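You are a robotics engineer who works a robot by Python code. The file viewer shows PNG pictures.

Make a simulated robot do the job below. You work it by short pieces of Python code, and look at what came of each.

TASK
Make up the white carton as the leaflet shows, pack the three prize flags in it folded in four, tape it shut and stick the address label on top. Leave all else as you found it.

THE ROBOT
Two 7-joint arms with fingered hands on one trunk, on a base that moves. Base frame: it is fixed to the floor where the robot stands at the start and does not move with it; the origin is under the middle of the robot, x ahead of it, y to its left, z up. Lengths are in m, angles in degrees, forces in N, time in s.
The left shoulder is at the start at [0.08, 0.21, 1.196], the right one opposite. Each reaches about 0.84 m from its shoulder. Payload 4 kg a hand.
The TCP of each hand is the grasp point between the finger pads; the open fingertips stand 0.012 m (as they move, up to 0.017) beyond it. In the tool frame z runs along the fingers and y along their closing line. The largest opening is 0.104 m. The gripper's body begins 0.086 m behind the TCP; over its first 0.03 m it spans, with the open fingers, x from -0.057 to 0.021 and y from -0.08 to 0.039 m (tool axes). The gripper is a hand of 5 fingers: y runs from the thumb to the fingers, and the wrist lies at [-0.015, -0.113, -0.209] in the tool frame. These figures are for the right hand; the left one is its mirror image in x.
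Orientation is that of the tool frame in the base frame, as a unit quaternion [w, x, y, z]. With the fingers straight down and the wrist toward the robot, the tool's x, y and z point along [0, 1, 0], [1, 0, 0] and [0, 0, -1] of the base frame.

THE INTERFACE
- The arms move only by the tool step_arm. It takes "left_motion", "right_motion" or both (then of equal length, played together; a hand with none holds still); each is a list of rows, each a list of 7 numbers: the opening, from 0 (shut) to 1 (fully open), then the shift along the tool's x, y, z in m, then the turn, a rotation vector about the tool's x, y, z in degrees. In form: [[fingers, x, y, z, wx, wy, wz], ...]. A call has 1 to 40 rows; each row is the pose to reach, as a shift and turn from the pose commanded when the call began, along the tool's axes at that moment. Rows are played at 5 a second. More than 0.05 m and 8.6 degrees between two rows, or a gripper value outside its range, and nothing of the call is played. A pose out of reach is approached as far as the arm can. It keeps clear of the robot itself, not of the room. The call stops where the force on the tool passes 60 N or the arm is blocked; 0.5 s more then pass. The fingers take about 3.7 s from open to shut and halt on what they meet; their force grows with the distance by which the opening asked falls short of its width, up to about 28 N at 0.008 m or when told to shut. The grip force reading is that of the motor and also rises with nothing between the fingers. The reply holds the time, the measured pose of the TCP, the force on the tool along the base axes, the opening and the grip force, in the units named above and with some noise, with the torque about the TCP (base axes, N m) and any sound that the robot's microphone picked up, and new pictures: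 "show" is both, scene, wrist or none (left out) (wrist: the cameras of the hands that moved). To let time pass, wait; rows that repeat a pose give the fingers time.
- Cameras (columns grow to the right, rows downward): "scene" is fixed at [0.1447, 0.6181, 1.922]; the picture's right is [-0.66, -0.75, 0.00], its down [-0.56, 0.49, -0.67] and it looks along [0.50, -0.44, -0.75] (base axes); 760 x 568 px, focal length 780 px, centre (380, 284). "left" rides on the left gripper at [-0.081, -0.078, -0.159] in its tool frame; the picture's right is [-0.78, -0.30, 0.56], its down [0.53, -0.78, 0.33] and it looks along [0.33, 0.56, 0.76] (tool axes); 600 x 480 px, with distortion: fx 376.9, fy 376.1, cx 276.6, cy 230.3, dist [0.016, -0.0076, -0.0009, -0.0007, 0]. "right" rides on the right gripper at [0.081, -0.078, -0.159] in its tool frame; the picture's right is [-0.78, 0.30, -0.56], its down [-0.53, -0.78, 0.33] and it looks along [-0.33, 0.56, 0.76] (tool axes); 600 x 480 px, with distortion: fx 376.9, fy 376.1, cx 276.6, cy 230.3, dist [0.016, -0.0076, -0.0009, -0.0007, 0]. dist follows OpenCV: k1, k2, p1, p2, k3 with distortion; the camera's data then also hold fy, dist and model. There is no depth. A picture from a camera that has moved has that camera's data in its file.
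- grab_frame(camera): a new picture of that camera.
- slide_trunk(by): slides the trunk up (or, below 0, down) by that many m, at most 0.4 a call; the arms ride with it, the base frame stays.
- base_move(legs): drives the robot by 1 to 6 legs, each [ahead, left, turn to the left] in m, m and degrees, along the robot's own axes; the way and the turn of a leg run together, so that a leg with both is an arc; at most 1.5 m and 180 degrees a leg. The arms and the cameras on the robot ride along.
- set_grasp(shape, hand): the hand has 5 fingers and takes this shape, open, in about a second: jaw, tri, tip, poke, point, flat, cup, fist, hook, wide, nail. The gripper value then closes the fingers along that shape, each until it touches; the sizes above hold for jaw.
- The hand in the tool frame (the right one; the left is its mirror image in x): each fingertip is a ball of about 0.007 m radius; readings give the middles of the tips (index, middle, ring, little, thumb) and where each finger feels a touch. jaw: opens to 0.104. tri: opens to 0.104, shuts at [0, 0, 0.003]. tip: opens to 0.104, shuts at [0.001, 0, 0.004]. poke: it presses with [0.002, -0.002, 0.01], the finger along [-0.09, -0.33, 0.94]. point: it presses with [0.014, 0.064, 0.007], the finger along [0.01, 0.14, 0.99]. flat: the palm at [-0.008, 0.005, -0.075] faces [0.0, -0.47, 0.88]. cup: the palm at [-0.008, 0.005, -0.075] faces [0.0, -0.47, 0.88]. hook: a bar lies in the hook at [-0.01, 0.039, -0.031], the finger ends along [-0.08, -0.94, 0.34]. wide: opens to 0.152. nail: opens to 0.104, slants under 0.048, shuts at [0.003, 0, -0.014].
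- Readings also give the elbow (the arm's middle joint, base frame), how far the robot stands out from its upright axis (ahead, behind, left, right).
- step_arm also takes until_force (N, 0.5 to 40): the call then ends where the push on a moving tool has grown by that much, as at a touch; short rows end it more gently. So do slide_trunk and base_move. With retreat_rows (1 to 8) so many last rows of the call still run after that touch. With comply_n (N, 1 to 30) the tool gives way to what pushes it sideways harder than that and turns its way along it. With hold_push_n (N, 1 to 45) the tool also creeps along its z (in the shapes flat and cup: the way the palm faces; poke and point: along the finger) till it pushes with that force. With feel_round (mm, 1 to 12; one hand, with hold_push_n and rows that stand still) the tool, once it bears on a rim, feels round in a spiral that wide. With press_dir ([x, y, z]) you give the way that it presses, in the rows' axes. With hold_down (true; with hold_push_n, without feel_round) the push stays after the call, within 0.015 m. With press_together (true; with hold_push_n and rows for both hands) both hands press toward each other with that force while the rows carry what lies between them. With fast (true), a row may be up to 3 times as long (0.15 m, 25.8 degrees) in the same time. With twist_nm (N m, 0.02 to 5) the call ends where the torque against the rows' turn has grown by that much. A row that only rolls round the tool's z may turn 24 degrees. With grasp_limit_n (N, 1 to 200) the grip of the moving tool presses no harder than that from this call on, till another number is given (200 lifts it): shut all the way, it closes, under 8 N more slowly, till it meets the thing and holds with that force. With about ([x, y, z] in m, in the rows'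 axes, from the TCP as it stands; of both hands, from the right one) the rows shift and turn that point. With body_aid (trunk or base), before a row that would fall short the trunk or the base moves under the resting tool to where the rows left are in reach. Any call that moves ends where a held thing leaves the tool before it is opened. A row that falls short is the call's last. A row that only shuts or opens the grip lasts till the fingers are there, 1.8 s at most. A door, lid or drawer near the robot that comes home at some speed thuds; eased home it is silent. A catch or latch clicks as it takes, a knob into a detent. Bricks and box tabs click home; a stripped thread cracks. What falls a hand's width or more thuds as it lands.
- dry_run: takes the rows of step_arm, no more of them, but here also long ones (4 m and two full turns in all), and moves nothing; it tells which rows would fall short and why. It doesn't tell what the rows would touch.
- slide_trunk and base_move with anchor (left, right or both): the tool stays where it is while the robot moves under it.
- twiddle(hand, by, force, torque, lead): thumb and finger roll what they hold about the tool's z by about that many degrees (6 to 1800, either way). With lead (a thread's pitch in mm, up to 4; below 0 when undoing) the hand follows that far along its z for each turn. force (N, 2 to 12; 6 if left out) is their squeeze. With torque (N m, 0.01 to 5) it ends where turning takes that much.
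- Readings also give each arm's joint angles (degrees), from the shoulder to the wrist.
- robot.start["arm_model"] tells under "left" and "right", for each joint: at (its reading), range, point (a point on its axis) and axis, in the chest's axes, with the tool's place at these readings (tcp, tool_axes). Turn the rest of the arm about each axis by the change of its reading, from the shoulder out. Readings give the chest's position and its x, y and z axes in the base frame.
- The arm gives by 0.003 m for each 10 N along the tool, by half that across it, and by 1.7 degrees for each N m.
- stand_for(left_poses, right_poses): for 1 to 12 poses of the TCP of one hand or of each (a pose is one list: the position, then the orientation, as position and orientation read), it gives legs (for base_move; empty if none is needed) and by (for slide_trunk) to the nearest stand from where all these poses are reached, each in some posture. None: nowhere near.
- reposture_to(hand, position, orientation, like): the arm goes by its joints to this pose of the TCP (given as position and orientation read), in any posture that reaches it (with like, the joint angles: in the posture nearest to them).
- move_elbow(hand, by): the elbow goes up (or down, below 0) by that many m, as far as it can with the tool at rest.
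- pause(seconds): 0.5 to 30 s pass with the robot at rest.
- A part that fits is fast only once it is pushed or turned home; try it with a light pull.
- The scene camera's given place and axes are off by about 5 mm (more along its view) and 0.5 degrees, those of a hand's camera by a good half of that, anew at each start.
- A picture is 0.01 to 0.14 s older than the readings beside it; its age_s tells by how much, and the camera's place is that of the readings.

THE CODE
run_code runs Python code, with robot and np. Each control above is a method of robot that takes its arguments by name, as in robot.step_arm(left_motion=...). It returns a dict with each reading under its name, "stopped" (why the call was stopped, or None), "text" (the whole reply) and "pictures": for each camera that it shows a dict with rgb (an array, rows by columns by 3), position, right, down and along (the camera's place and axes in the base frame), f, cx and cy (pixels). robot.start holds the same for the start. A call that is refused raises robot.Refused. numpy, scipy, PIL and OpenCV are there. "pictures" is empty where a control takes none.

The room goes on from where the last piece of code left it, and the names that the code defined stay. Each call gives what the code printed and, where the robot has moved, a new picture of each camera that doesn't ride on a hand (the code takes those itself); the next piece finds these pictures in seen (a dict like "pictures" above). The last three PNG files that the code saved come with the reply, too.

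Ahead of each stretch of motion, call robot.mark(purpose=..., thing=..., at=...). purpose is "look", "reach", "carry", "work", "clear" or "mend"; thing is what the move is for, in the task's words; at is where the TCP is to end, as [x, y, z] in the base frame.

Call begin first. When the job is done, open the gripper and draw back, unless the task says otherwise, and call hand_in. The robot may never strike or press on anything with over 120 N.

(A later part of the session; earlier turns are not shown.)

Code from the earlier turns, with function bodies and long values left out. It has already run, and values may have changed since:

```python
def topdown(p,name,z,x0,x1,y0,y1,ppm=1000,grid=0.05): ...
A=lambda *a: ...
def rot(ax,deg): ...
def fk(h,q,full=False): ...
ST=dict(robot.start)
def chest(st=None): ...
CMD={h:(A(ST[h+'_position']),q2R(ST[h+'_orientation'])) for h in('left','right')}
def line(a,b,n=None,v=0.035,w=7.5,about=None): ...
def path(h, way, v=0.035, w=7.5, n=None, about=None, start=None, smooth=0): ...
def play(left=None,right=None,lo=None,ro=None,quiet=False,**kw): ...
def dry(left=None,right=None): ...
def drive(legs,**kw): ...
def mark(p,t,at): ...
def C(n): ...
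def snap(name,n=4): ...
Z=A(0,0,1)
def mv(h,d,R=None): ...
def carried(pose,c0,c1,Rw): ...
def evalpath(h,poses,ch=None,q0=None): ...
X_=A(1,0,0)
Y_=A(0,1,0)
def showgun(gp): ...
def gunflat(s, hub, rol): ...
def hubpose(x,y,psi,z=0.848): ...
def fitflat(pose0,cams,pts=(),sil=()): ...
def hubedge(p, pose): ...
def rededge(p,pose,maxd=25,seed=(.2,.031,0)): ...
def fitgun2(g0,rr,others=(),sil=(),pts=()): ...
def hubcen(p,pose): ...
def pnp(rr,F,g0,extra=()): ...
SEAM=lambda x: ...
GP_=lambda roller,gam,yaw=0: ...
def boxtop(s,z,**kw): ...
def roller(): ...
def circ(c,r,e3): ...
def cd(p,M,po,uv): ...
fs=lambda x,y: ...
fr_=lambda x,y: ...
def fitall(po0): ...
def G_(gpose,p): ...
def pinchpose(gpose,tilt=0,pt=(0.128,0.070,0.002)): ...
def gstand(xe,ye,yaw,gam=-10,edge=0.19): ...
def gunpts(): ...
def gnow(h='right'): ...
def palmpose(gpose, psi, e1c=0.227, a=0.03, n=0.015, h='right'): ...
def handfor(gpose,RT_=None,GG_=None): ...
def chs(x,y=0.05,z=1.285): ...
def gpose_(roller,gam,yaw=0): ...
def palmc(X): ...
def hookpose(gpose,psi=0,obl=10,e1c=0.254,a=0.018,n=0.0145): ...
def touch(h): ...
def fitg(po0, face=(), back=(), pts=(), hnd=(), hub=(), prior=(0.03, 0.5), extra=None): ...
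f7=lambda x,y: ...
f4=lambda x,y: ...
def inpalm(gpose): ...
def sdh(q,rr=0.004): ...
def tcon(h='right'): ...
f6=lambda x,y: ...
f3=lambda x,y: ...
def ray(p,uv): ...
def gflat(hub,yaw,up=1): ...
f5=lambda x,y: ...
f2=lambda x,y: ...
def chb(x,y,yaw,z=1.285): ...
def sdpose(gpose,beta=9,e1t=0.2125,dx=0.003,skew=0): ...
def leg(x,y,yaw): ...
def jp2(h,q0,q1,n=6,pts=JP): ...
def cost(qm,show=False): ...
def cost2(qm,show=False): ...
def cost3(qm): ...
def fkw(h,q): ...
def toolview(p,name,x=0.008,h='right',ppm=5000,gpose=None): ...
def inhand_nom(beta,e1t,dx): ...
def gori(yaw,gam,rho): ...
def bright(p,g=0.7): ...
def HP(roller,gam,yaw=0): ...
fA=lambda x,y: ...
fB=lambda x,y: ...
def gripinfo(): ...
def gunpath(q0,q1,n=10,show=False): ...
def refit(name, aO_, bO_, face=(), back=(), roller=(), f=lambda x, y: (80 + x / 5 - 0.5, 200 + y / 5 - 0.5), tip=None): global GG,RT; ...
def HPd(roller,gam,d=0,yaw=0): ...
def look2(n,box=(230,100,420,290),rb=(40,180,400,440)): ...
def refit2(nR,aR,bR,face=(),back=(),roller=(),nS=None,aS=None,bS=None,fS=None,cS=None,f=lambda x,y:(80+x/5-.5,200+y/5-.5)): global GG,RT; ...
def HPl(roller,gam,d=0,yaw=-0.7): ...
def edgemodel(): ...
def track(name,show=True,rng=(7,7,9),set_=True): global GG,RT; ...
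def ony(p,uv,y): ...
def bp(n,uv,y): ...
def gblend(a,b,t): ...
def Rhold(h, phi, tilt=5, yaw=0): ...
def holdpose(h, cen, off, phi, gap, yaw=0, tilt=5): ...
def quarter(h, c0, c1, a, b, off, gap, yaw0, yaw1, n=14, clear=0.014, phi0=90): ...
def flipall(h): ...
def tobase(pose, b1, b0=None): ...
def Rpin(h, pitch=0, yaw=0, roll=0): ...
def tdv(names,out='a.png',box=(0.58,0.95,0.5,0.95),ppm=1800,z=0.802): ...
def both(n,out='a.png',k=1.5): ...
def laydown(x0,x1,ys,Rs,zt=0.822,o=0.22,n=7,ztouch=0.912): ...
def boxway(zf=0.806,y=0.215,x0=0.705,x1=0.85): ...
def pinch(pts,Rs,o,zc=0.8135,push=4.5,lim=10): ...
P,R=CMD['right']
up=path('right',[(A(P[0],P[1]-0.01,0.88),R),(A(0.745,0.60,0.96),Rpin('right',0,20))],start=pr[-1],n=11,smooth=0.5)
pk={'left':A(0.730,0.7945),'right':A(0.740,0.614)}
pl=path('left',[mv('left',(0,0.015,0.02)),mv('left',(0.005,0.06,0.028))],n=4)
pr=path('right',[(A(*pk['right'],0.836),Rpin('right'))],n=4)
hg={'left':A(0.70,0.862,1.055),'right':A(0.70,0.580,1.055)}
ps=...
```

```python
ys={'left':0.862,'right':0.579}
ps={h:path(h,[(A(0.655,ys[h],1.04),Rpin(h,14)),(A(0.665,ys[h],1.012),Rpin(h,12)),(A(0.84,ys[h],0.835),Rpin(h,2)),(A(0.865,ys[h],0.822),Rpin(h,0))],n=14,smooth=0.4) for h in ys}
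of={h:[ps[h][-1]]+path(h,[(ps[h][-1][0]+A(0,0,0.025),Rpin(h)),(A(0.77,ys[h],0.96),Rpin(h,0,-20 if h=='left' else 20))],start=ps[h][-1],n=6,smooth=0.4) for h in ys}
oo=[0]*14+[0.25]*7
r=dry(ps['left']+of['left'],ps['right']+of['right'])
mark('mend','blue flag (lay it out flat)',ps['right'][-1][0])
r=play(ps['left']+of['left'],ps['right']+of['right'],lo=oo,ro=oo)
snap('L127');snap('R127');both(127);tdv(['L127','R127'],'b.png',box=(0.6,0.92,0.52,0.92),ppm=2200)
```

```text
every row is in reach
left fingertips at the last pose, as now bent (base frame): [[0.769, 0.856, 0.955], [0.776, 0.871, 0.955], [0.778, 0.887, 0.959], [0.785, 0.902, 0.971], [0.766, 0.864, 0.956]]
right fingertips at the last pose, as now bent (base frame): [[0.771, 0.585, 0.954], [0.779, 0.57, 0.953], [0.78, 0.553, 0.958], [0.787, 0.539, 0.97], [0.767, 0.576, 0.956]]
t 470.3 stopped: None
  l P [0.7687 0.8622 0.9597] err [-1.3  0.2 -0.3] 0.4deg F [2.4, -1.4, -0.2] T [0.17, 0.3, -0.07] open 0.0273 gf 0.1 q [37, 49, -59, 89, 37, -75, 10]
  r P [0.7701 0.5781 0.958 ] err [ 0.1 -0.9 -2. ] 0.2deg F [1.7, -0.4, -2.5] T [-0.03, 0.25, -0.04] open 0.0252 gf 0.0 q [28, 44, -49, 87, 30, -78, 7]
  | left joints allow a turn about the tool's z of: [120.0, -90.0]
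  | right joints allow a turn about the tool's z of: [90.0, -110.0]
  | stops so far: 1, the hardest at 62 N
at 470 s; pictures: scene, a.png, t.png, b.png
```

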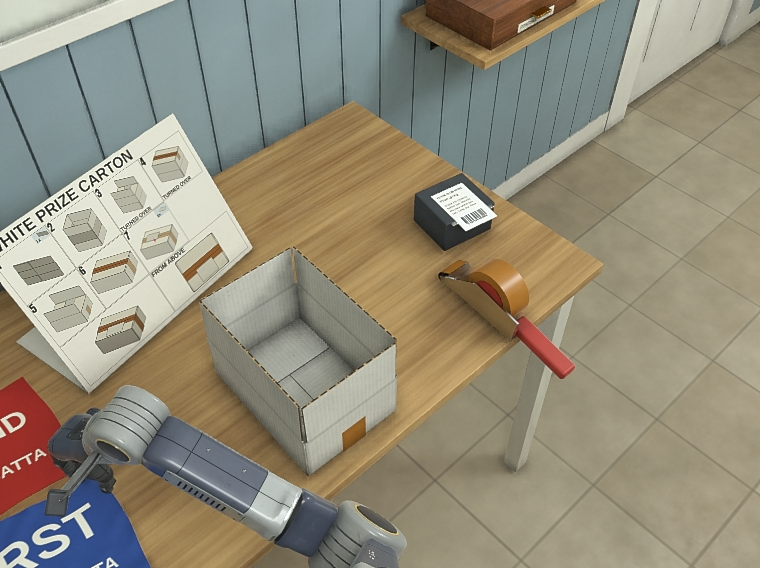

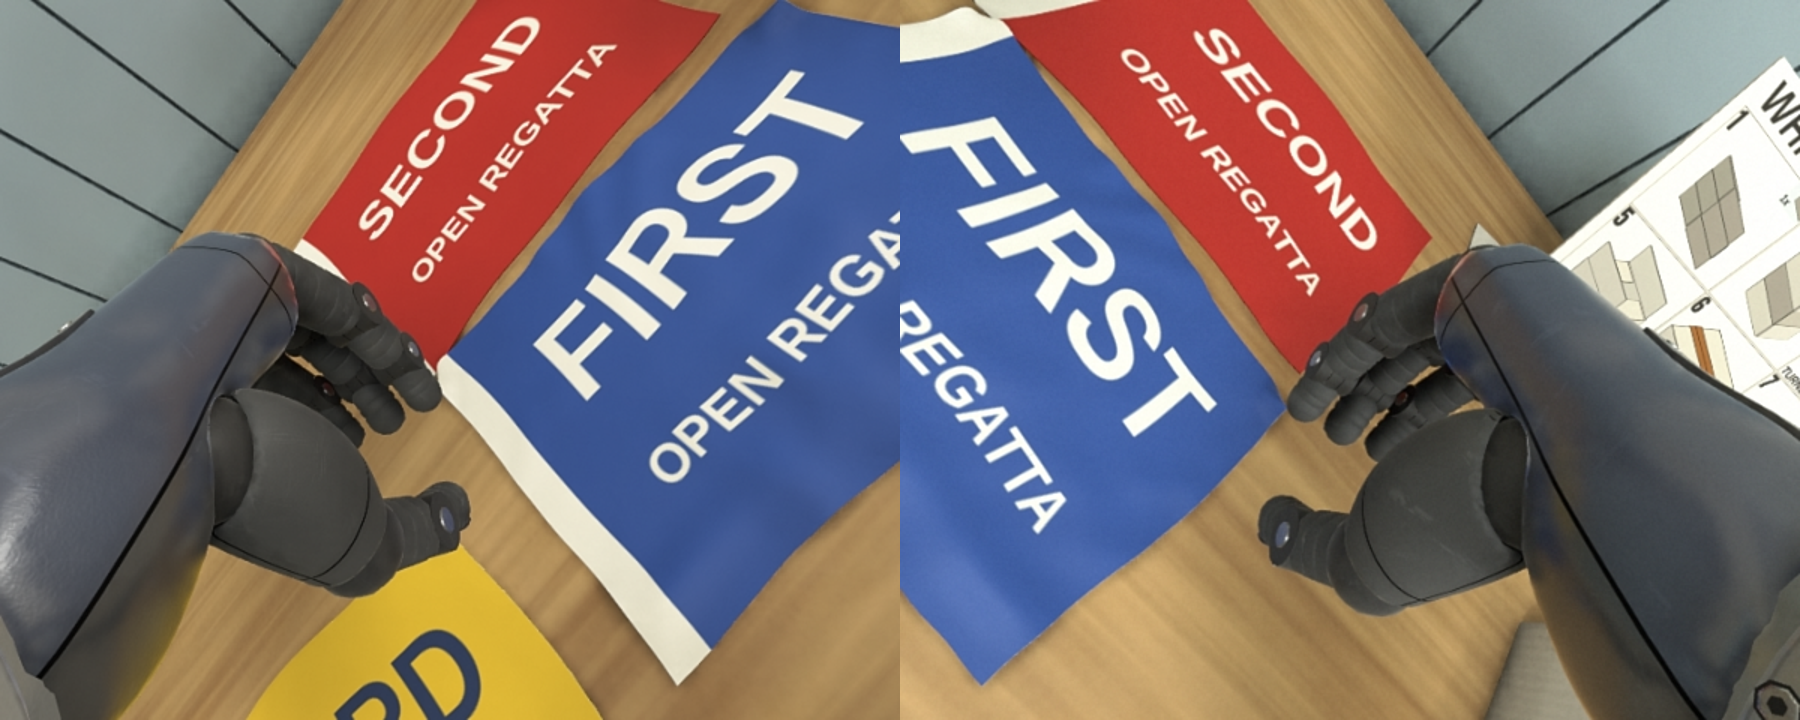

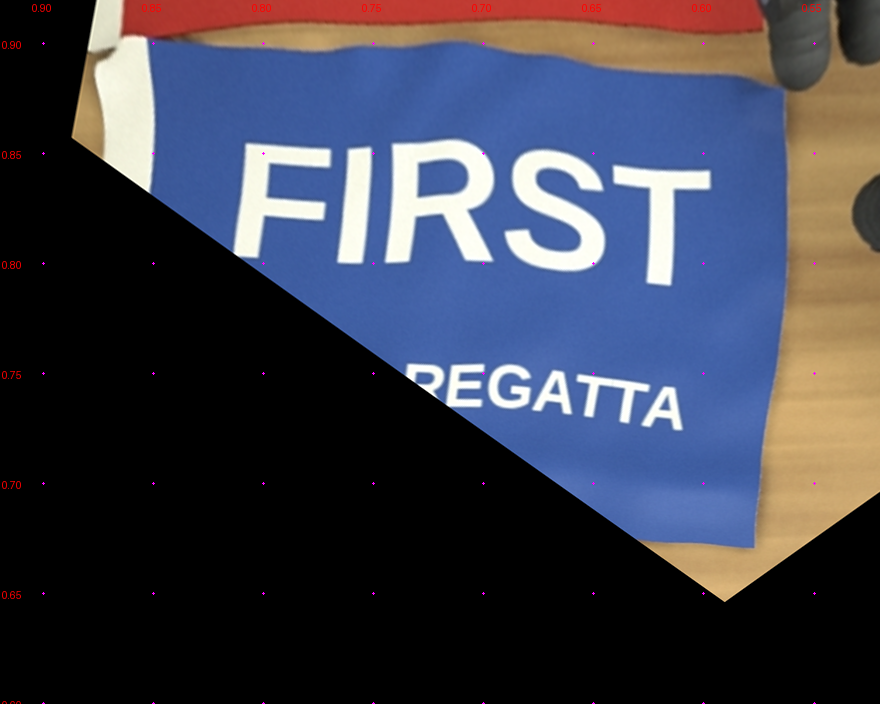

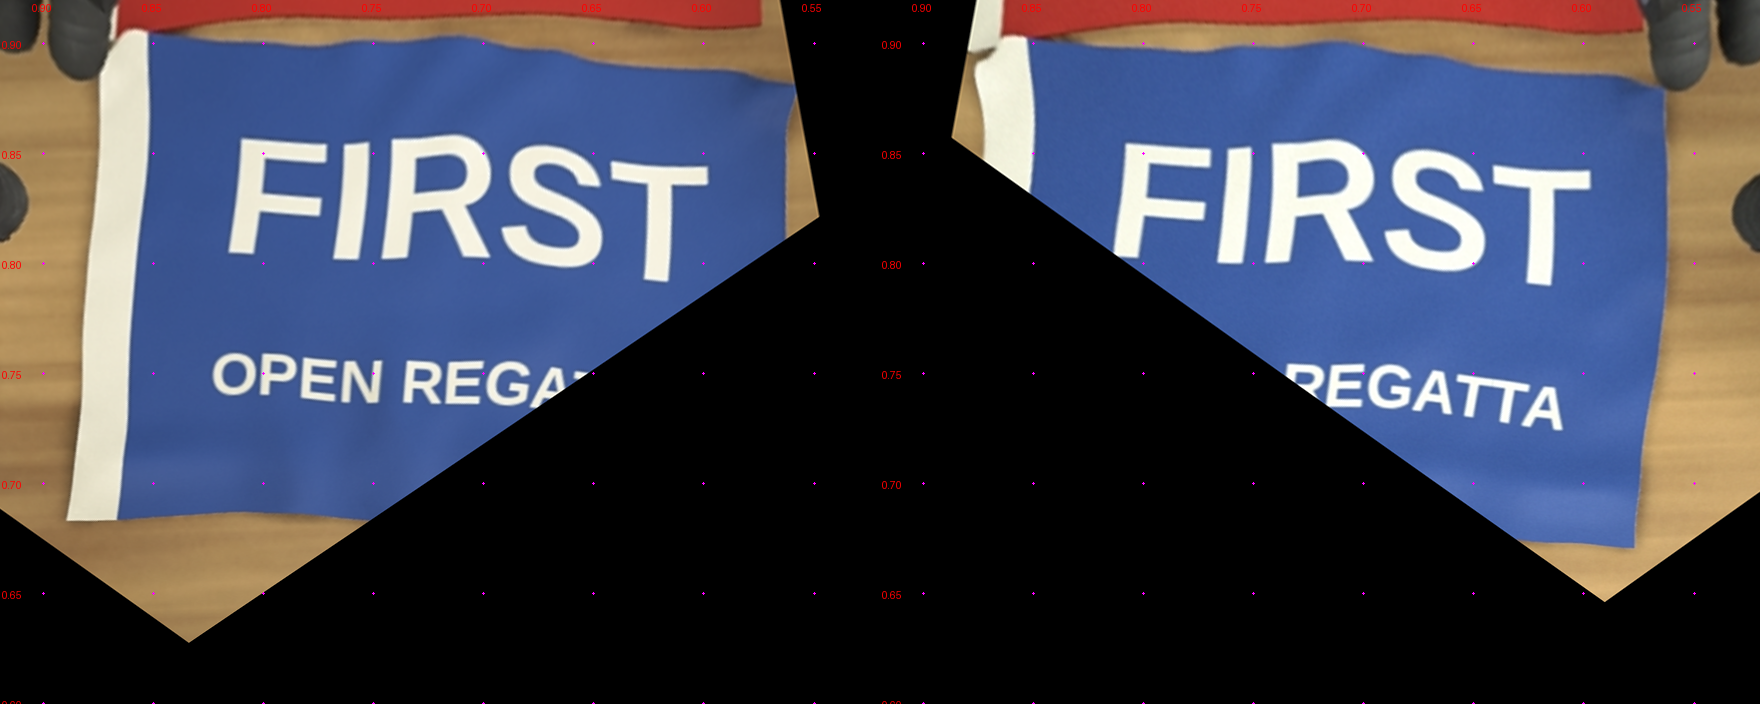

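```python
def Rin(h,pin=0,yaw=0,roll=0):
    # fingers down, thumb outside, fingers toward the other hand; pin>0 stands the wrist more upright; roll>0 tips the fingertips ahead
    s=1 if h=='right' else -1
    return rot(Z,yaw)@rot(Y_,-roll)@Rpin(h,-pin,90*s)
def pairpose(c,half,pin,yaw,roll=0):
    return {h:(A(c)+rot(Z,yaw)@A(0,-s*half,0),Rin(h,pin,yaw,roll)) for h,s in(('right',1),('left',-1))}
def testpair(poses,b,q0=None):
    out=[]
    for h in('left','right'):
        mm,ee,els,qs=evalpath(h,[p[h] for p in poses],chb(*b),A(15,45,-50,70,70,-70,-60));out.append((round(mm),round(ee,3),qs[0].round(0).astype(int).tolist(),qs[-1].round(0).astype(int).tolist()))
    return out
def inbox(c,yaw):
    u=rot(Z,yaw)@X_
    return [pairpose(A(c[0],c[1],z)+u*d,0.066,pin,yaw,rl) for d,z,pin,rl in((-0.04,1.13,0,20),(-0.05,1.02,8,5),(-0.055,0.92,14,0),(0.03,0.84,14,0))]
print('turned carton')
for b in((0.24,0.25,0,1.25),(0.28,0.25,0,1.25),(0.28,0.25,0,1.32)): print(b,testpair(inbox((0.77,0.25),0),b))
print('carton as it is')
for b in((0.38,0.55,-50,1.3),(0.42,0.6,-60,1.3),(0.36,0.45,-40,1.3)): print(b,testpair(inbox((0.786,0.221),-90),b))
print('step A')
for b in((0.30,0.73,0,1.25),(0.33,0.73,0,1.25)):
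    for h,ps_ in(('left',[(A(0.878,0.72,0.8135),Rin('left')),(A(0.85,0.72,0.99),Rin('left')),(A(0.85,0.86,0.822),Rin('left'))]),('right',[(A(0.70,0.732,0.8135),Rin('right')),(A(0.672,0.72,0.99),Rin('right')),(A(0.672,0.86,0.822),Rin('right'))])):
        mm,ee,els,qs=evalpath(h,ps_,chb(*b),A(15,45,-50,70,70,-70,-60));print(b,h,round(mm),round(ee,3),qs.round(0).tolist())
```

```text
turned carton
(0.24, 0.25, 0, 1.25) [(17, np.float64(0.0), [25, 63, -40, 98, 71, -98, -44], [12, 56, -58, 48, 66, -77, -65]), (17, np.float64(0.0), [25, 63, -40, 98, 72, -98, -44], [12, 56, -58, 48, 66, -77, -66])]
(0.28, 0.25, 0, 1.25) [(20, np.float64(0.0), [31, 65, -46, 107, 77, -95, -36], [20, 53, -68, 61, 67, -76, -58]), (20, np.float64(0.0), [32, 65, -47, 107, 77, -95, -37], [20, 53, -68, 62, 67, -76, -58])]
(0.28, 0.25, 0, 1.32) [(23, np.float64(0.0), [34, 51, -51, 110, 66, -92, -44], [15, 46, -62, 51, 62, -70, -66]), (23, np.float64(0.0), [34, 51, -51, 110, 67, -92, -45], [15, 46, -62, 51, 62, -70, -67])]
carton as it is
(0.38, 0.55, -50, 1.3) [(6, np.float64(0.0), [35, 71, -50, 66, 97, -109, -104], [-1, 66, -71, 8, 88, -82, -126]), (16, np.float64(0.0), [1, 66, -62, 104, 33, -99, 22], [9, 42, -65, 65, 39, -64, -4])]
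(0.42, 0.6, -60, 1.3) [(9, np.float64(0.0), [42, 68, -49, 74, 96, -106, -95], [11, 63, -72, 22, 85, -80, -114]), (20, np.float64(0.0), [0, 63, -57, 103, 34, -95, 9], [1, 45, -59, 56, 44, -63, -17])]
(0.36, 0.45, -40, 1.3) [(2, np.float64(0.0), [35, 72, -52, 68, 101, -113, -109], [8, 63, -79, 29, 87, -83, -122]), (8, np.float64(0.0), [-5, 74, -70, 106, 36, -107, 44], [17, 45, -86, 78, 36, -63, 24])]
step A
(0.3, 0.73, 0, 1.25) left 27 0.0 [[-0.0, 56.0, -47.0, 29.0, 75.0, -67.0, -80.0], [9.0, 62.0, -48.0, 60.0, 73.0, -85.0, -54.0], [24.0, 48.0, -50.0, 48.0, 72.0, -79.0, -84.0]]
(0.3, 0.73, 0, 1.25) right 20 0.0 [[29.0, 23.0, -61.0, 85.0, 52.0, -77.0, -60.0], [27.0, 40.0, -56.0, 108.0, 65.0, -95.0, -33.0], [5.0, 33.0, -64.0, 79.0, 51.0, -63.0, -37.0]]
(0.33, 0.73, 0, 1.25) left 29 0.0 [[6.0, 50.0, -50.0, 43.0, 72.0, -68.0, -73.0], [13.0, 58.0, -49.0, 70.0, 72.0, -86.0, -49.0], [30.0, 43.0, -53.0, 58.0, 69.0, -81.0, -80.0]]
(0.33, 0.73, 0, 1.25) right 14 0.0 [[32.0, 15.0, -60.0, 91.0, 45.0, -80.0, -61.0], [25.0, 33.0, -52.0, 114.0, 60.0, -101.0, -33.0], [5.0, 26.0, -62.0, 84.0, 44.0, -66.0, -36.0]]
at 470 s; pictures: none, as the robot has not moved
```

```python
print(ST['right_elbow'])
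B3=(0.31,0.63,0)
mark('reach','carton (turn it crosswise for packing)',(0.786,0.311,0.965))
r=drive([leg(*B3)])
cb0=A(0.786,0.221,0);cb1=A(0.765,0.25,0)
g0=(A(0.786,0.311+0.002,0.966),Rpin('right',0,90))
ap=path('right',[(A(0.85,0.45,1.03),Rpin('right',6,50)),(g0[0]+A(0,0,0.062),Rpin('right',4,88)),g0],smooth=0.6)
tn=[carried(g0,cb0,cb0+(cb1-cb0)*s,rot(Z,-90*s)) for s in np.linspace(0,1,15)[1:]]
mm,ee,els,qs=evalpath('right',(ap+tn)[::2]);print(mm,ee,qs[[len(ap)//2,-1]].round(0),els[:,2].min())
r=dry(right=ap+tn)
topdown(C('sc126'),'a.png',0.993,0.6,0.96,0.08,0.36,2000,0.02)
```

```text
[0.437, 0.391, 1.025]
t 472.2 stopped: None
  l P [0.8863 0.7815 0.959 ] err [0. 0. 0.] 0.0deg F [0.7, -2.2, 0.6] T [0.4, 0.11, -0.13] open 0.0273 gf 0.1 q [37, 49, -59, 89, 37, -75, 10]
  r P [0.8882 0.4977 0.9578] err [0. 0. 0.] 0.0deg F [1.0, -0.9, -0.3] T [-0.05, 0.15, 0.08] open 0.0252 gf 0.1 q [28, 44, -48, 87, 30, -78, 7]
  | stops so far: 1, the hardest at 62 N
[0.3083, 0.6288, -0.1] [0.3125, 0.6305, 1.2496]
9.478253892304735 6.678407093699816e-06 [[  59.   62.  -63.   68.   91. -100.  -84.]
 [  66.   53.  -62.   87.   46.  -73.    4.]] 1.0270128964404945
every row is in reach
right fingertips at the last pose, as now bent (base frame): [[0.877, 0.255, 0.962], [0.877, 0.238, 0.962], [0.877, 0.222, 0.966], [0.879, 0.206, 0.979], [0.836, 0.249, 0.963]]
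at 472 s; pictures: scene, a.png
```

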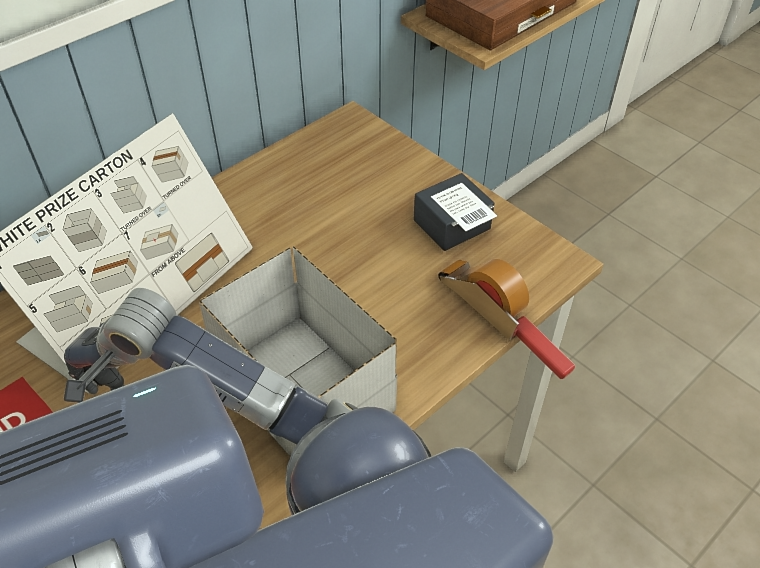

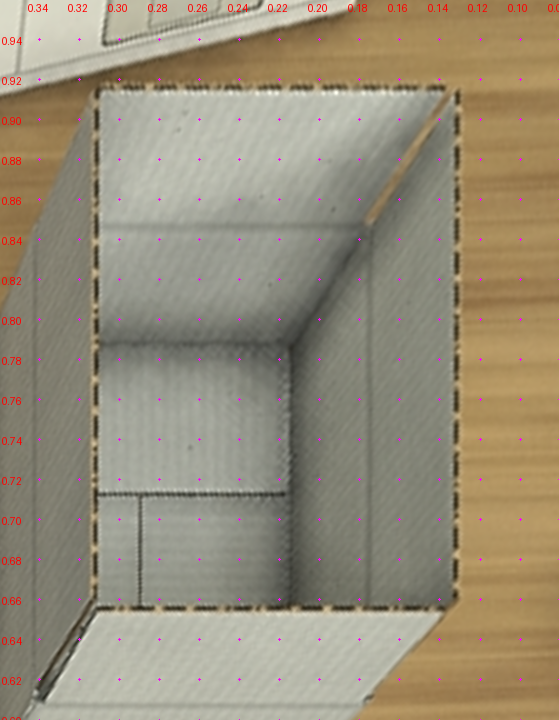

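```python
def armclear(h,qs,boxes,ch=None):
    c,Rc=ch if ch is not None else chest();out=[]
    for q,(cen,yaw) in zip(qs,boxes):
        pts=np.array([c+Rc@p for p in fk(h,q,True)[2]]);S=np.vstack([np.linspace(pts[1],pts[3],8),np.linspace(pts[3],pts[5],8)])
        L=(S-A(cen[0],cen[1],0.8965))@rot(Z,yaw);d=np.maximum(np.abs(L)-A(0.131,0.092,0.097),0);out.append(np.linalg.norm(d,axis=1).min())
    return np.round(out,3)
bx=[(cb0,0)]*len(ap)+[(cb0+(cb1-cb0)*s,-90*s) for s in np.linspace(0,1,15)[1:]]
cl=armclear('right',qs,bx[::2]);print(cl)
if cl.min()>0.065:
    r=play(right=ap+[ap[-1]],ro=[0.36]*len(ap)+[0],grasp_limit_n=22)
    print(ST['right_fingertips'])
```

```text
[0.089 0.101 0.112 0.131 0.156 0.141 0.138 0.13  0.136 0.142 0.145 0.144 0.141]
t 476.5 stopped: None
  r P [0.7857 0.3131 0.9659] err [-0.3  0.1 -0.1] 0.3deg F [-0.1, -0.6, 3.0] T [-0.07, -0.05, 0.18] open 0.0 gf 20.0 q [58, 60, -60, 69, 89, -101, -83]
  | right_touch: [[0.0069, 0.0008, 0.0052], [-0.0106, 0.0015, 0.0039], [-0.0283, 0.0007, 0.0013], [-0.043, 0.0001, -0.0123], [0.0004, -0.0026, 0.0036]]
  | right joints allow a turn about the tool's z of: [150.0, -100.0]
  | stops so far: 1, the hardest at 62 N
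[[0.0056, 0.007, 0.0039], [-0.0111, 0.0066, 0.0036], [-0.0276, 0.0065, 0.0011], [-0.0429, 0.0047, -0.0119], [-0.0003, -0.0092, 0.0043]]
at 476 s; pictures: scene
```

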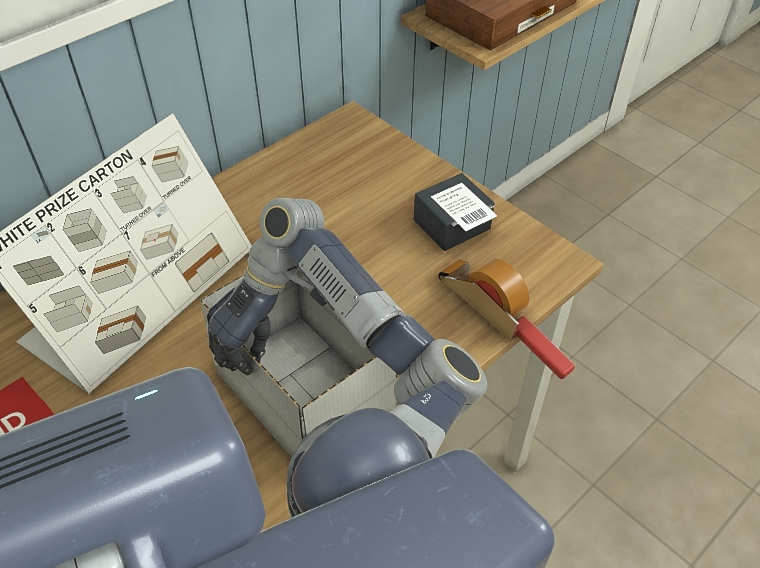

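```python
mark('work','carton (turn it crosswise for packing)',tn[-1][0])
r=play(right=tn,ro=0)
snap('sc128');topdown(C('sc128'),'a.png',0.993,0.62,0.92,0.08,0.42,2200,0.02)
```

```text
t 479.8 stopped: None
  r P [0.8566 0.2496 0.9658] err [-0.4 -0.4 -0.2] 0.2deg F [0.3, 3.1, 0.4] T [-0.53, 0.22, -0.24] open 0.0 gf 21.5 q [64, 50, -59, 87, 44, -74, 2]
  | right_touch: [[0.0064, 0.0044, 0.003], [-0.01, 0.0014, 0.0039], [-0.0265, 0.0002, 0.0015], [-0.0416, -0.0015, -0.0122], [-0.0006, -0.001, 0.0027]]
  | right joints allow a turn about the tool's z of: [90.0, -110.0]
  | stops so far: 1, the hardest at 62 N
at 480 s; pictures: scene, a.png
```

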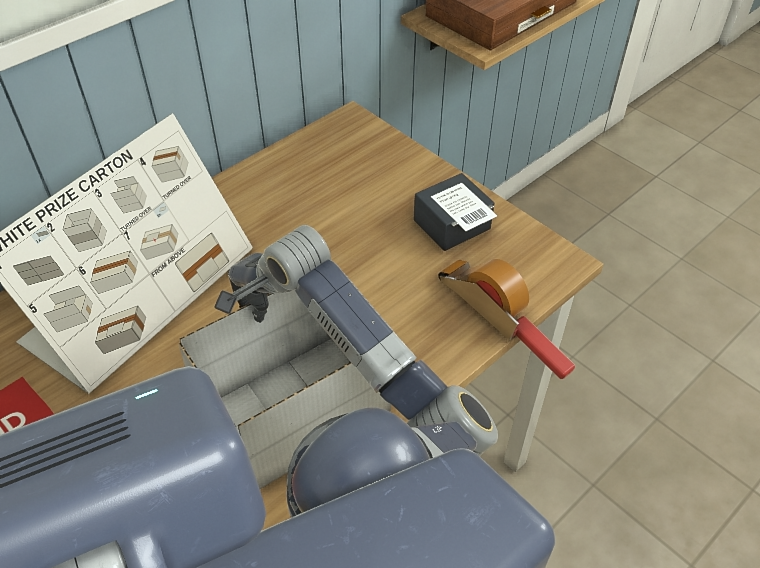

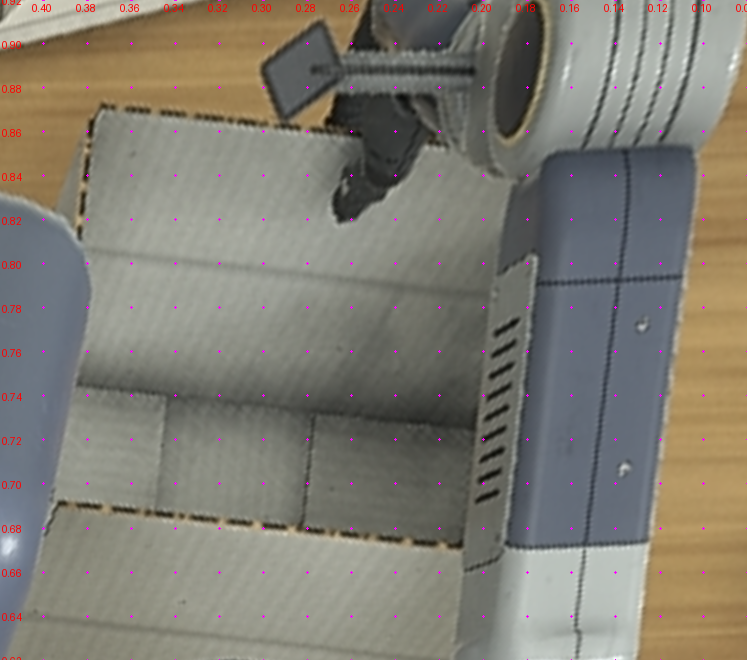

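```python
BX=(A(0.768,0.255,0),-96)
def boxcl(h,ps,k=2):
    mm,ee,els,qs=evalpath(h,ps[::k]+[ps[-1]]);return round(mm),round(ee,4),armclear(h,qs,[BX]*len(qs)).min(),qs[-1].round(0)
fy=-3.3
pk={'right':A(0.700,0.7318),'left':A(0.878,0.720)};RA={h:Rin(h,0,fy) for h in pk}
P,R=CMD['right']
pr=[(P,R)]+path('right',[(P+A(0,0,0.075),rot(Y_,-5)@R),(A(0.77,0.50,1.04),Rpin('right',5,45)),(A(*pk['right'],0.90),RA['right']),(A(*pk['right'],0.836),RA['right'])],smooth=0.8,v=0.04)
pl=path('left',[(A(*pk['left'],0.90),RA['left']),(A(*pk['left'],0.836),RA['left'])],n=len(pr),smooth=0.8)
print(boxcl('right',pr),boxcl('left',pl))
r=dry(pl,pr)
if 'every row' in r['text']:
    mark('reach','blue flag (middles of the long edges)',pr[-1][0])
    r=play(pl,pr,lo=0.3,ro=0.3)
    snap('L129');snap('R129');both(129);tdv(['L129','R129'],'b.png',box=(0.62,0.94,0.52,0.92),ppm=2200)
```

```text
(32, np.float64(0.0), np.float64(0.091), array([ 15.,  42., -79.,  82.,  59., -58., -31.])) (34, np.float64(0.0), np.float64(0.46), array([ 17.,  56., -57.,  40.,  81., -76., -84.]))
every row is in reach
left fingertips at the last pose, as now bent (base frame): [[0.871, 0.7, 0.832], [0.888, 0.699, 0.832], [0.905, 0.698, 0.836], [0.92, 0.695, 0.848], [0.879, 0.74, 0.833]]
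right fingertips at the last pose, as now bent (base frame): [[0.695, 0.74, 0.832], [0.711, 0.738, 0.832], [0.728, 0.735, 0.835], [0.742, 0.732, 0.848], [0.7, 0.726, 0.833]]
t 484.6 stopped: None
  l P [0.8784 0.7192 0.8359] err [ 0.4 -0.8 -0.1] 0.4deg F [-0.4, -1.9, 0.1] T [0.32, -0.12, 0.02] open 0.0316 gf 0.2 q [18, 55, -58, 41, 82, -75, -83]
  r P [0.7002 0.731  0.8367] err [ 0.2 -0.8  0.7] 0.2deg F [0.3, -0.1, -0.3] T [-0.14, 0.16, -0.06] open 0.0304 gf 0.0 q [16, 42, -80, 82, 59, -57, -29]
  | left joints allow a turn about the tool's z of: [30.0, -120.0]
  | right joints allow a turn about the tool's z of: [150.0, -110.0]
  | stops so far: 1, the hardest at 62 N
at 485 s; pictures: scene, a.png, t.png, b.png
```

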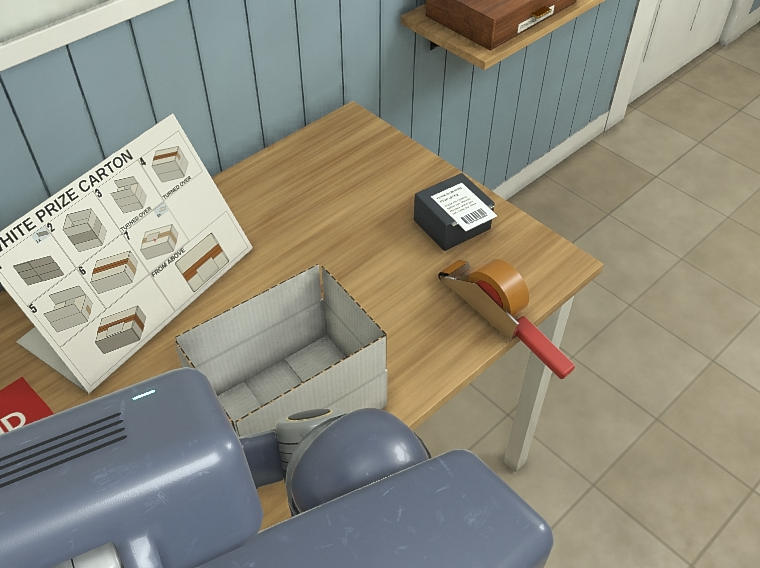

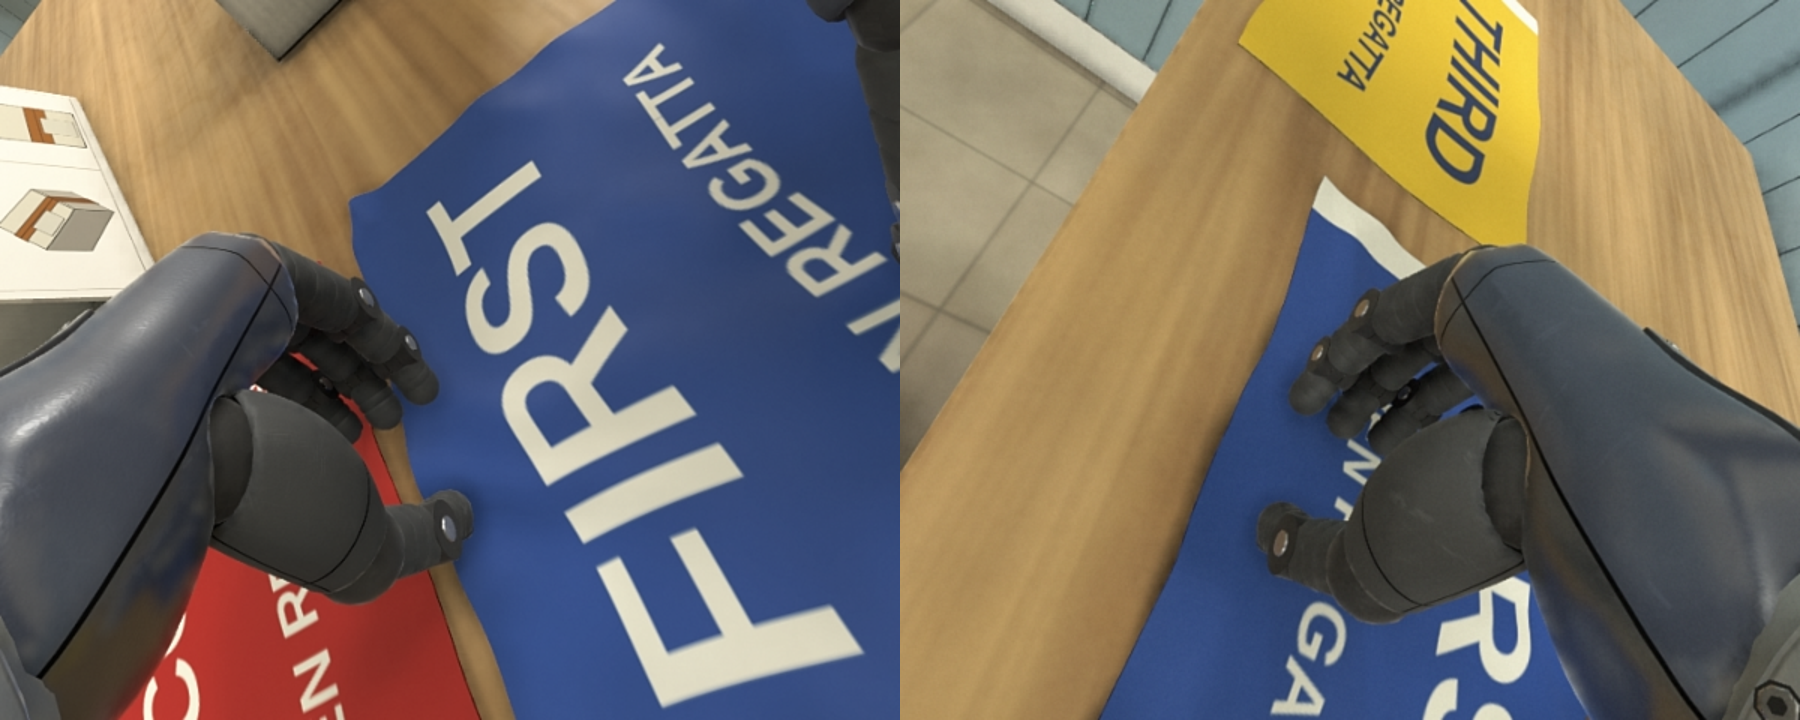

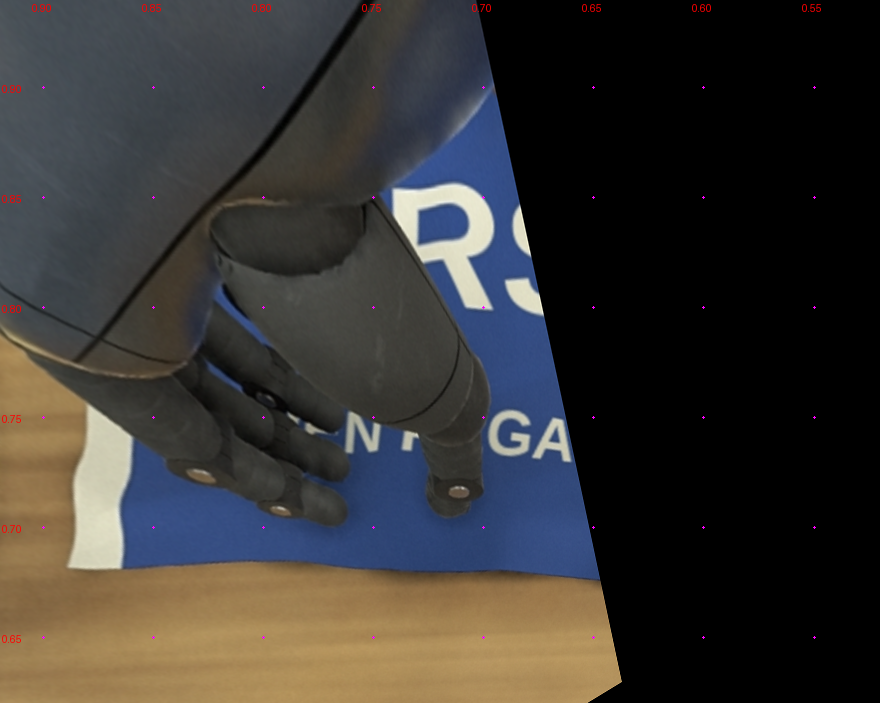

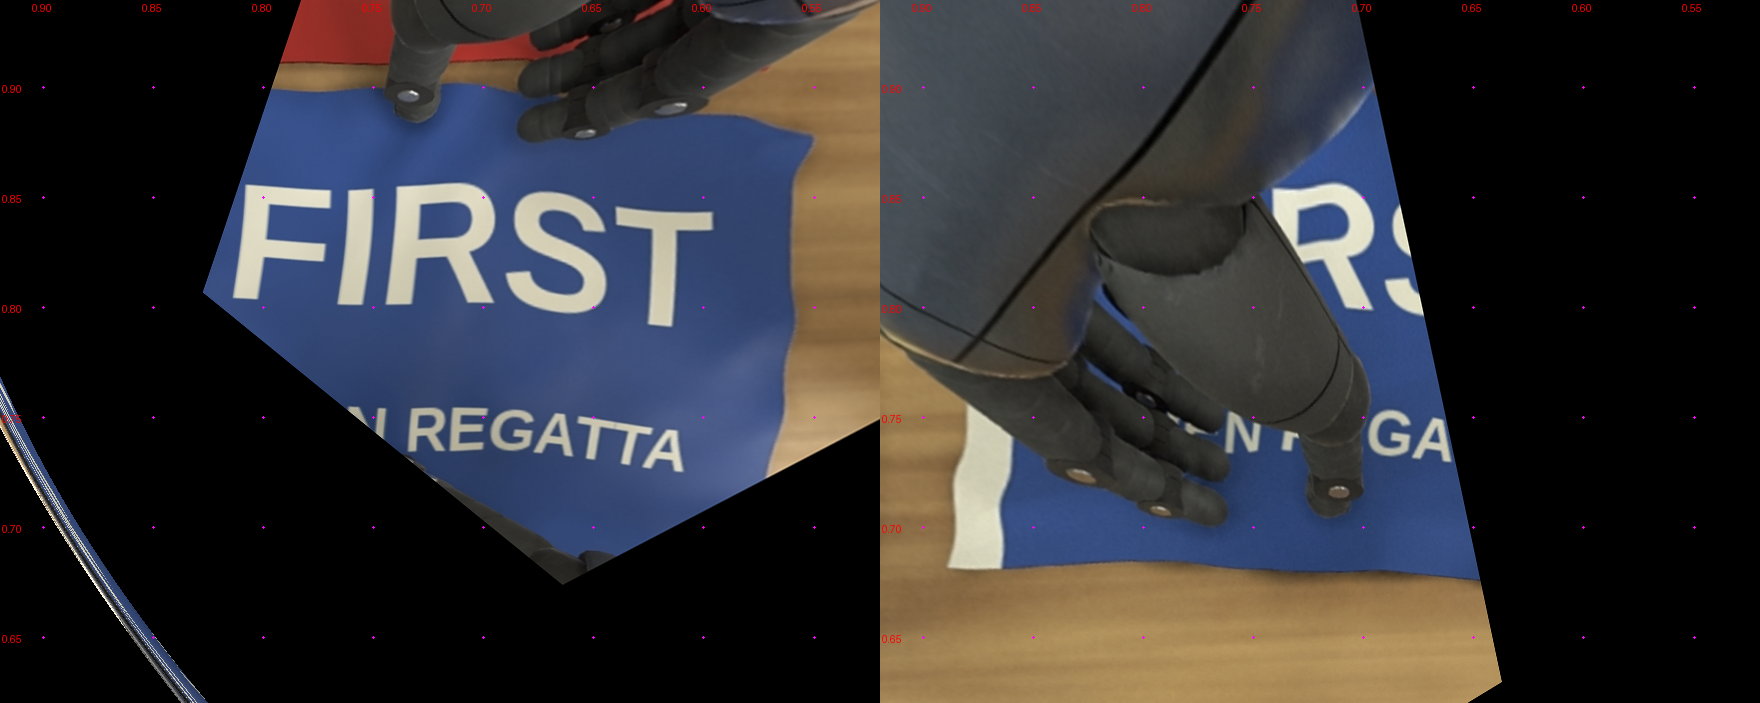

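```python
mark('work','blue flag (first fold)',(0.675,0.74,0.995))
r=pinch(pk,RA,0.3)
hg={'right':A(0.676,0.745,0.995),'left':A(0.854,0.745,0.995)}
ps={h:path(h,[mv(h,(0,0,0.04)),(hg[h],Rin(h))],n=9,smooth=0.5) for h in pk}
r=play(ps['left'],ps['right'],lo=0,ro=0)
snap('L130');snap('R130');both(130)
```

```text
t 487.9 stopped: None
  l P [0.8788 0.7179 0.8147] err [ 0.8 -2.1  1.2] 0.3deg F [0.9, -3.2, 5.2] T [0.32, 0.14, -0.12] open 0.0 gf 10.4 q [15, 55, -57, 36, 82, -74, -87]
  r P [0.6998 0.7304 0.8136] err [-0.2 -1.4  0.1] 0.2deg F [1.4, -1.2, 4.7] T [-0.13, 0.38, 0.1] open 0.0 gf 10.3 q [15, 40, -81, 79, 59, -54, -32]
  | left_mean force: [0.49, -2.67, 4.79]
  | right_mean force: [0.78, -0.99, 4.23]
  | left joints allow a turn about the tool's z of: [20.0, -120.0]
  | right joints allow a turn about the tool's z of: [150.0, -110.0]
  | stops so far: 1, the hardest at 62 N
right [[0.0064, 0.0055, 0.0048], [-0.0111, 0.0049, 0.0057], [-0.0282, -0.0007, 0.0002], [-0.0425, 0.0019, -0.0121], [-0.0001, -0.0097, 0.0044]]
left [[-0.0074, 0.0039, 0.0027], [0.0107, 0.0036, 0.0047], [0.0272, -0.0005, 0.0], [0.0429, 0.002, -0.013], [-0.0004, -0.01, 0.0053]]
t 490.3 stopped: None
  l P [0.8532 0.7457 0.9923] err [-0.8  0.7 -2.7] 0.2deg F [0.8, -2.5, 1.3] T [0.49, 0.19, -0.06] open 0.0 gf 9.7 q [29, 62, -54, 67, 82, -90, -61]
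  r P [0.6771 0.7463 0.9939] err [ 1.1  1.3 -1.1] 0.4deg F [0.2, -0.8, -0.1] T [-0.11, 0.11, -0.15] open 0.0 gf 10.1 q [8, 58, -68, 96, 67, -75, -14]
  | left joints allow a turn about the tool's z of: [70.0, -120.0]
  | right joints allow a turn about the tool's z of: [90.0, -130.0]
  | stops so far: 1, the hardest at 62 N
at 491 s; pictures: scene, a.png
```

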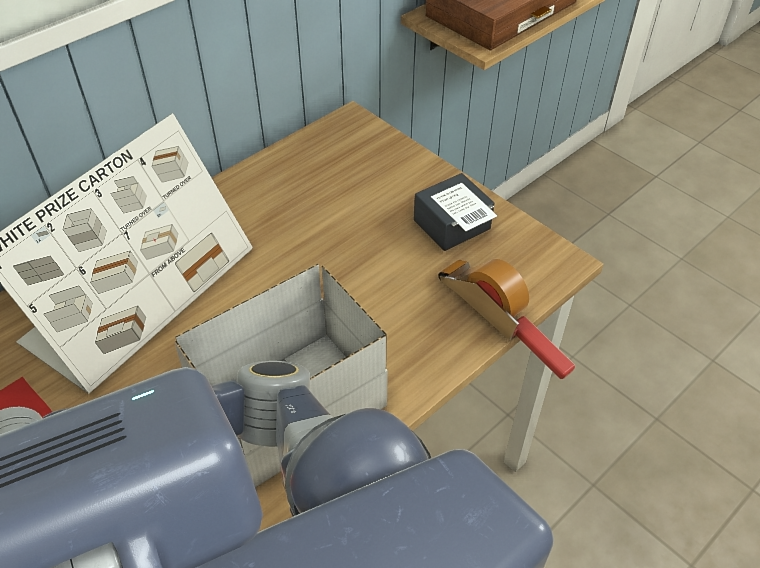

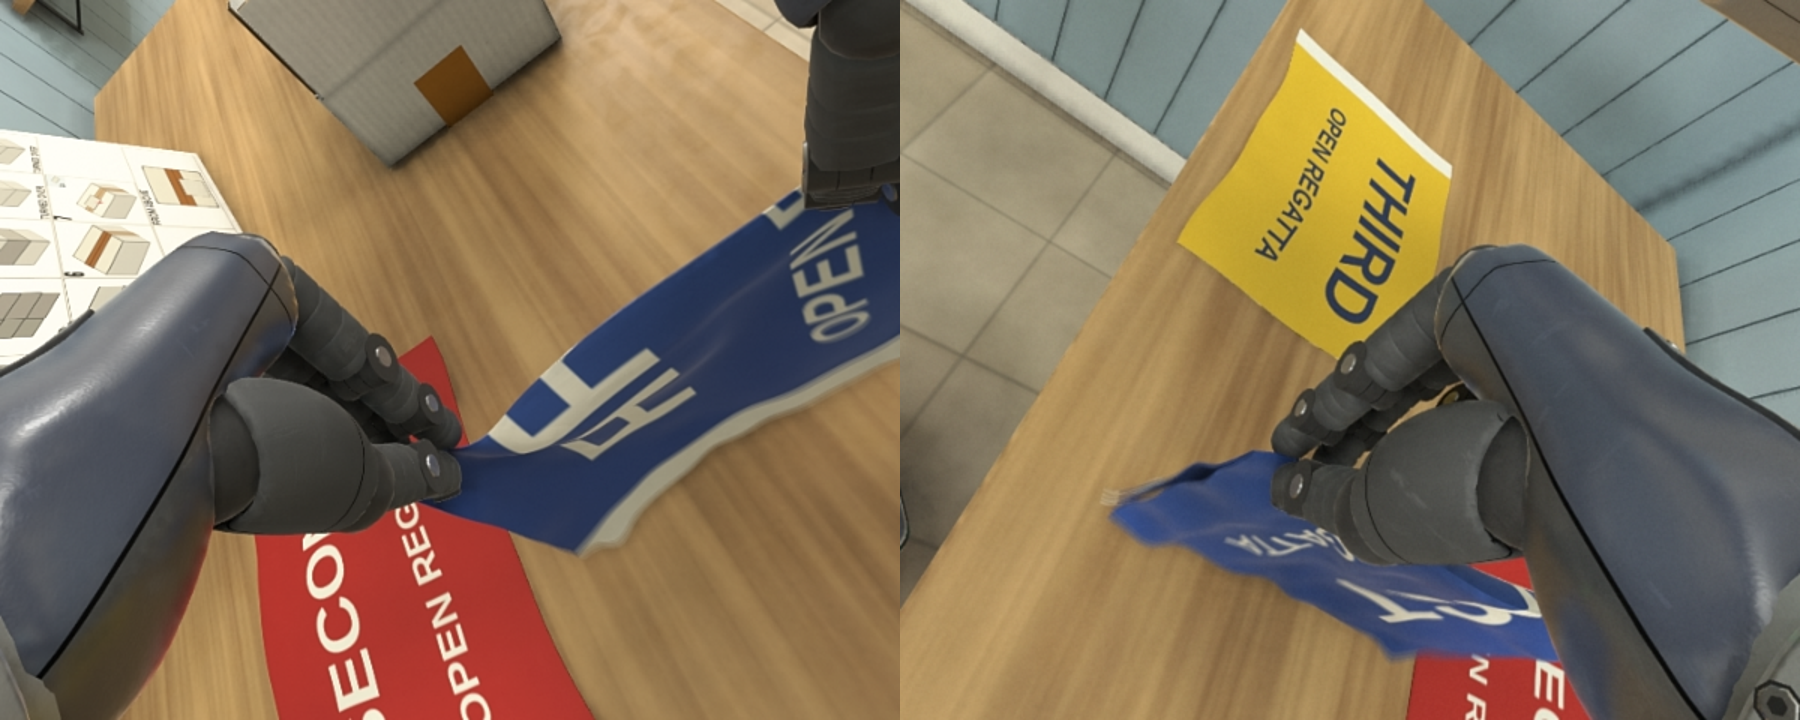

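```python
def layA(xs,y0,y1,nxt,n=10):
    s=np.sign(y1-y0);out={}
    for h in xs:
        a=path(h,[(A(xs[h],y0,0.962),Rin(h)),(A(xs[h],y1-s*0.025,0.832),Rin(h)),(A(xs[h],y1,0.822),Rin(h))],n=n,smooth=0.4)
        b=[a[-1]]+path(h,[(a[-1][0]+A(0,0,0.03),Rin(h))]+nxt[h],start=a[-1],n=8,smooth=0.5)
        out[h]=a+b
    return out,[0]*n+[0.22]*9
nxt={'right':[(A(0.70,0.56,0.88),Rin('right')),(A(0.765,0.565,0.90),Rin('right'))],'left':[(A(0.85,0.72,0.88),Rin('left')),(A(0.765,0.765,0.90),Rin('left'))]}
ps,oo=layA({'right':0.676,'left':0.854},0.738,0.59,nxt)
print(boxcl('right',ps['right']))
r=dry(ps['left'],ps['right'])
if 'every row' in r['text']:
    mark('work','blue flag (lay the halved flag down)',(0.676,0.59,0.822))
    r=play(ps['left'],ps['right'],lo=oo,ro=oo)
    snap('L131');snap('R131');both(131);tdv(['L131','R131'],'b.png',box=(0.62,0.92,0.52,0.82),ppm=2600)
```

```text
(41, np.float64(0.0), np.float64(0.068), array([ 40.,  53., -78.,  85.,  81., -73., -55.]))
every row is in reach
left fingertips at the last pose, as now bent (base frame): [[0.756, 0.763, 0.893], [0.775, 0.764, 0.892], [0.792, 0.766, 0.897], [0.807, 0.764, 0.91], [0.764, 0.775, 0.892]]
right fingertips at the last pose, as now bent (base frame): [[0.759, 0.571, 0.894], [0.776, 0.571, 0.894], [0.793, 0.566, 0.899], [0.807, 0.568, 0.911], [0.765, 0.557, 0.895]]
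t 499.5 stopped: None
  l P [0.7648 0.767  0.898 ] err [-0.2  2.  -2. ] 0.2deg F [-1.3, -2.6, 0.8] T [0.44, -0.13, -0.05] open 0.0232 gf 0.0 q [46, 43, -65, 85, 73, -87, -65]
  r P [0.7654 0.5658 0.8983] err [ 0.4  0.8 -1.7] 0.4deg F [0.1, 0.9, 1.8] T [-0.37, 0.07, 0.03] open 0.0226 gf 0.1 q [39, 51, -76, 84, 79, -74, -54]
  | left joints allow a turn about the tool's z of: [130.0, -150.0]
  | right joints allow a turn about the tool's z of: [140.0, -130.0]
  | stops so far: 1, the hardest at 62 N
at 500 s; pictures: scene, a.png, t.png, b.png
```

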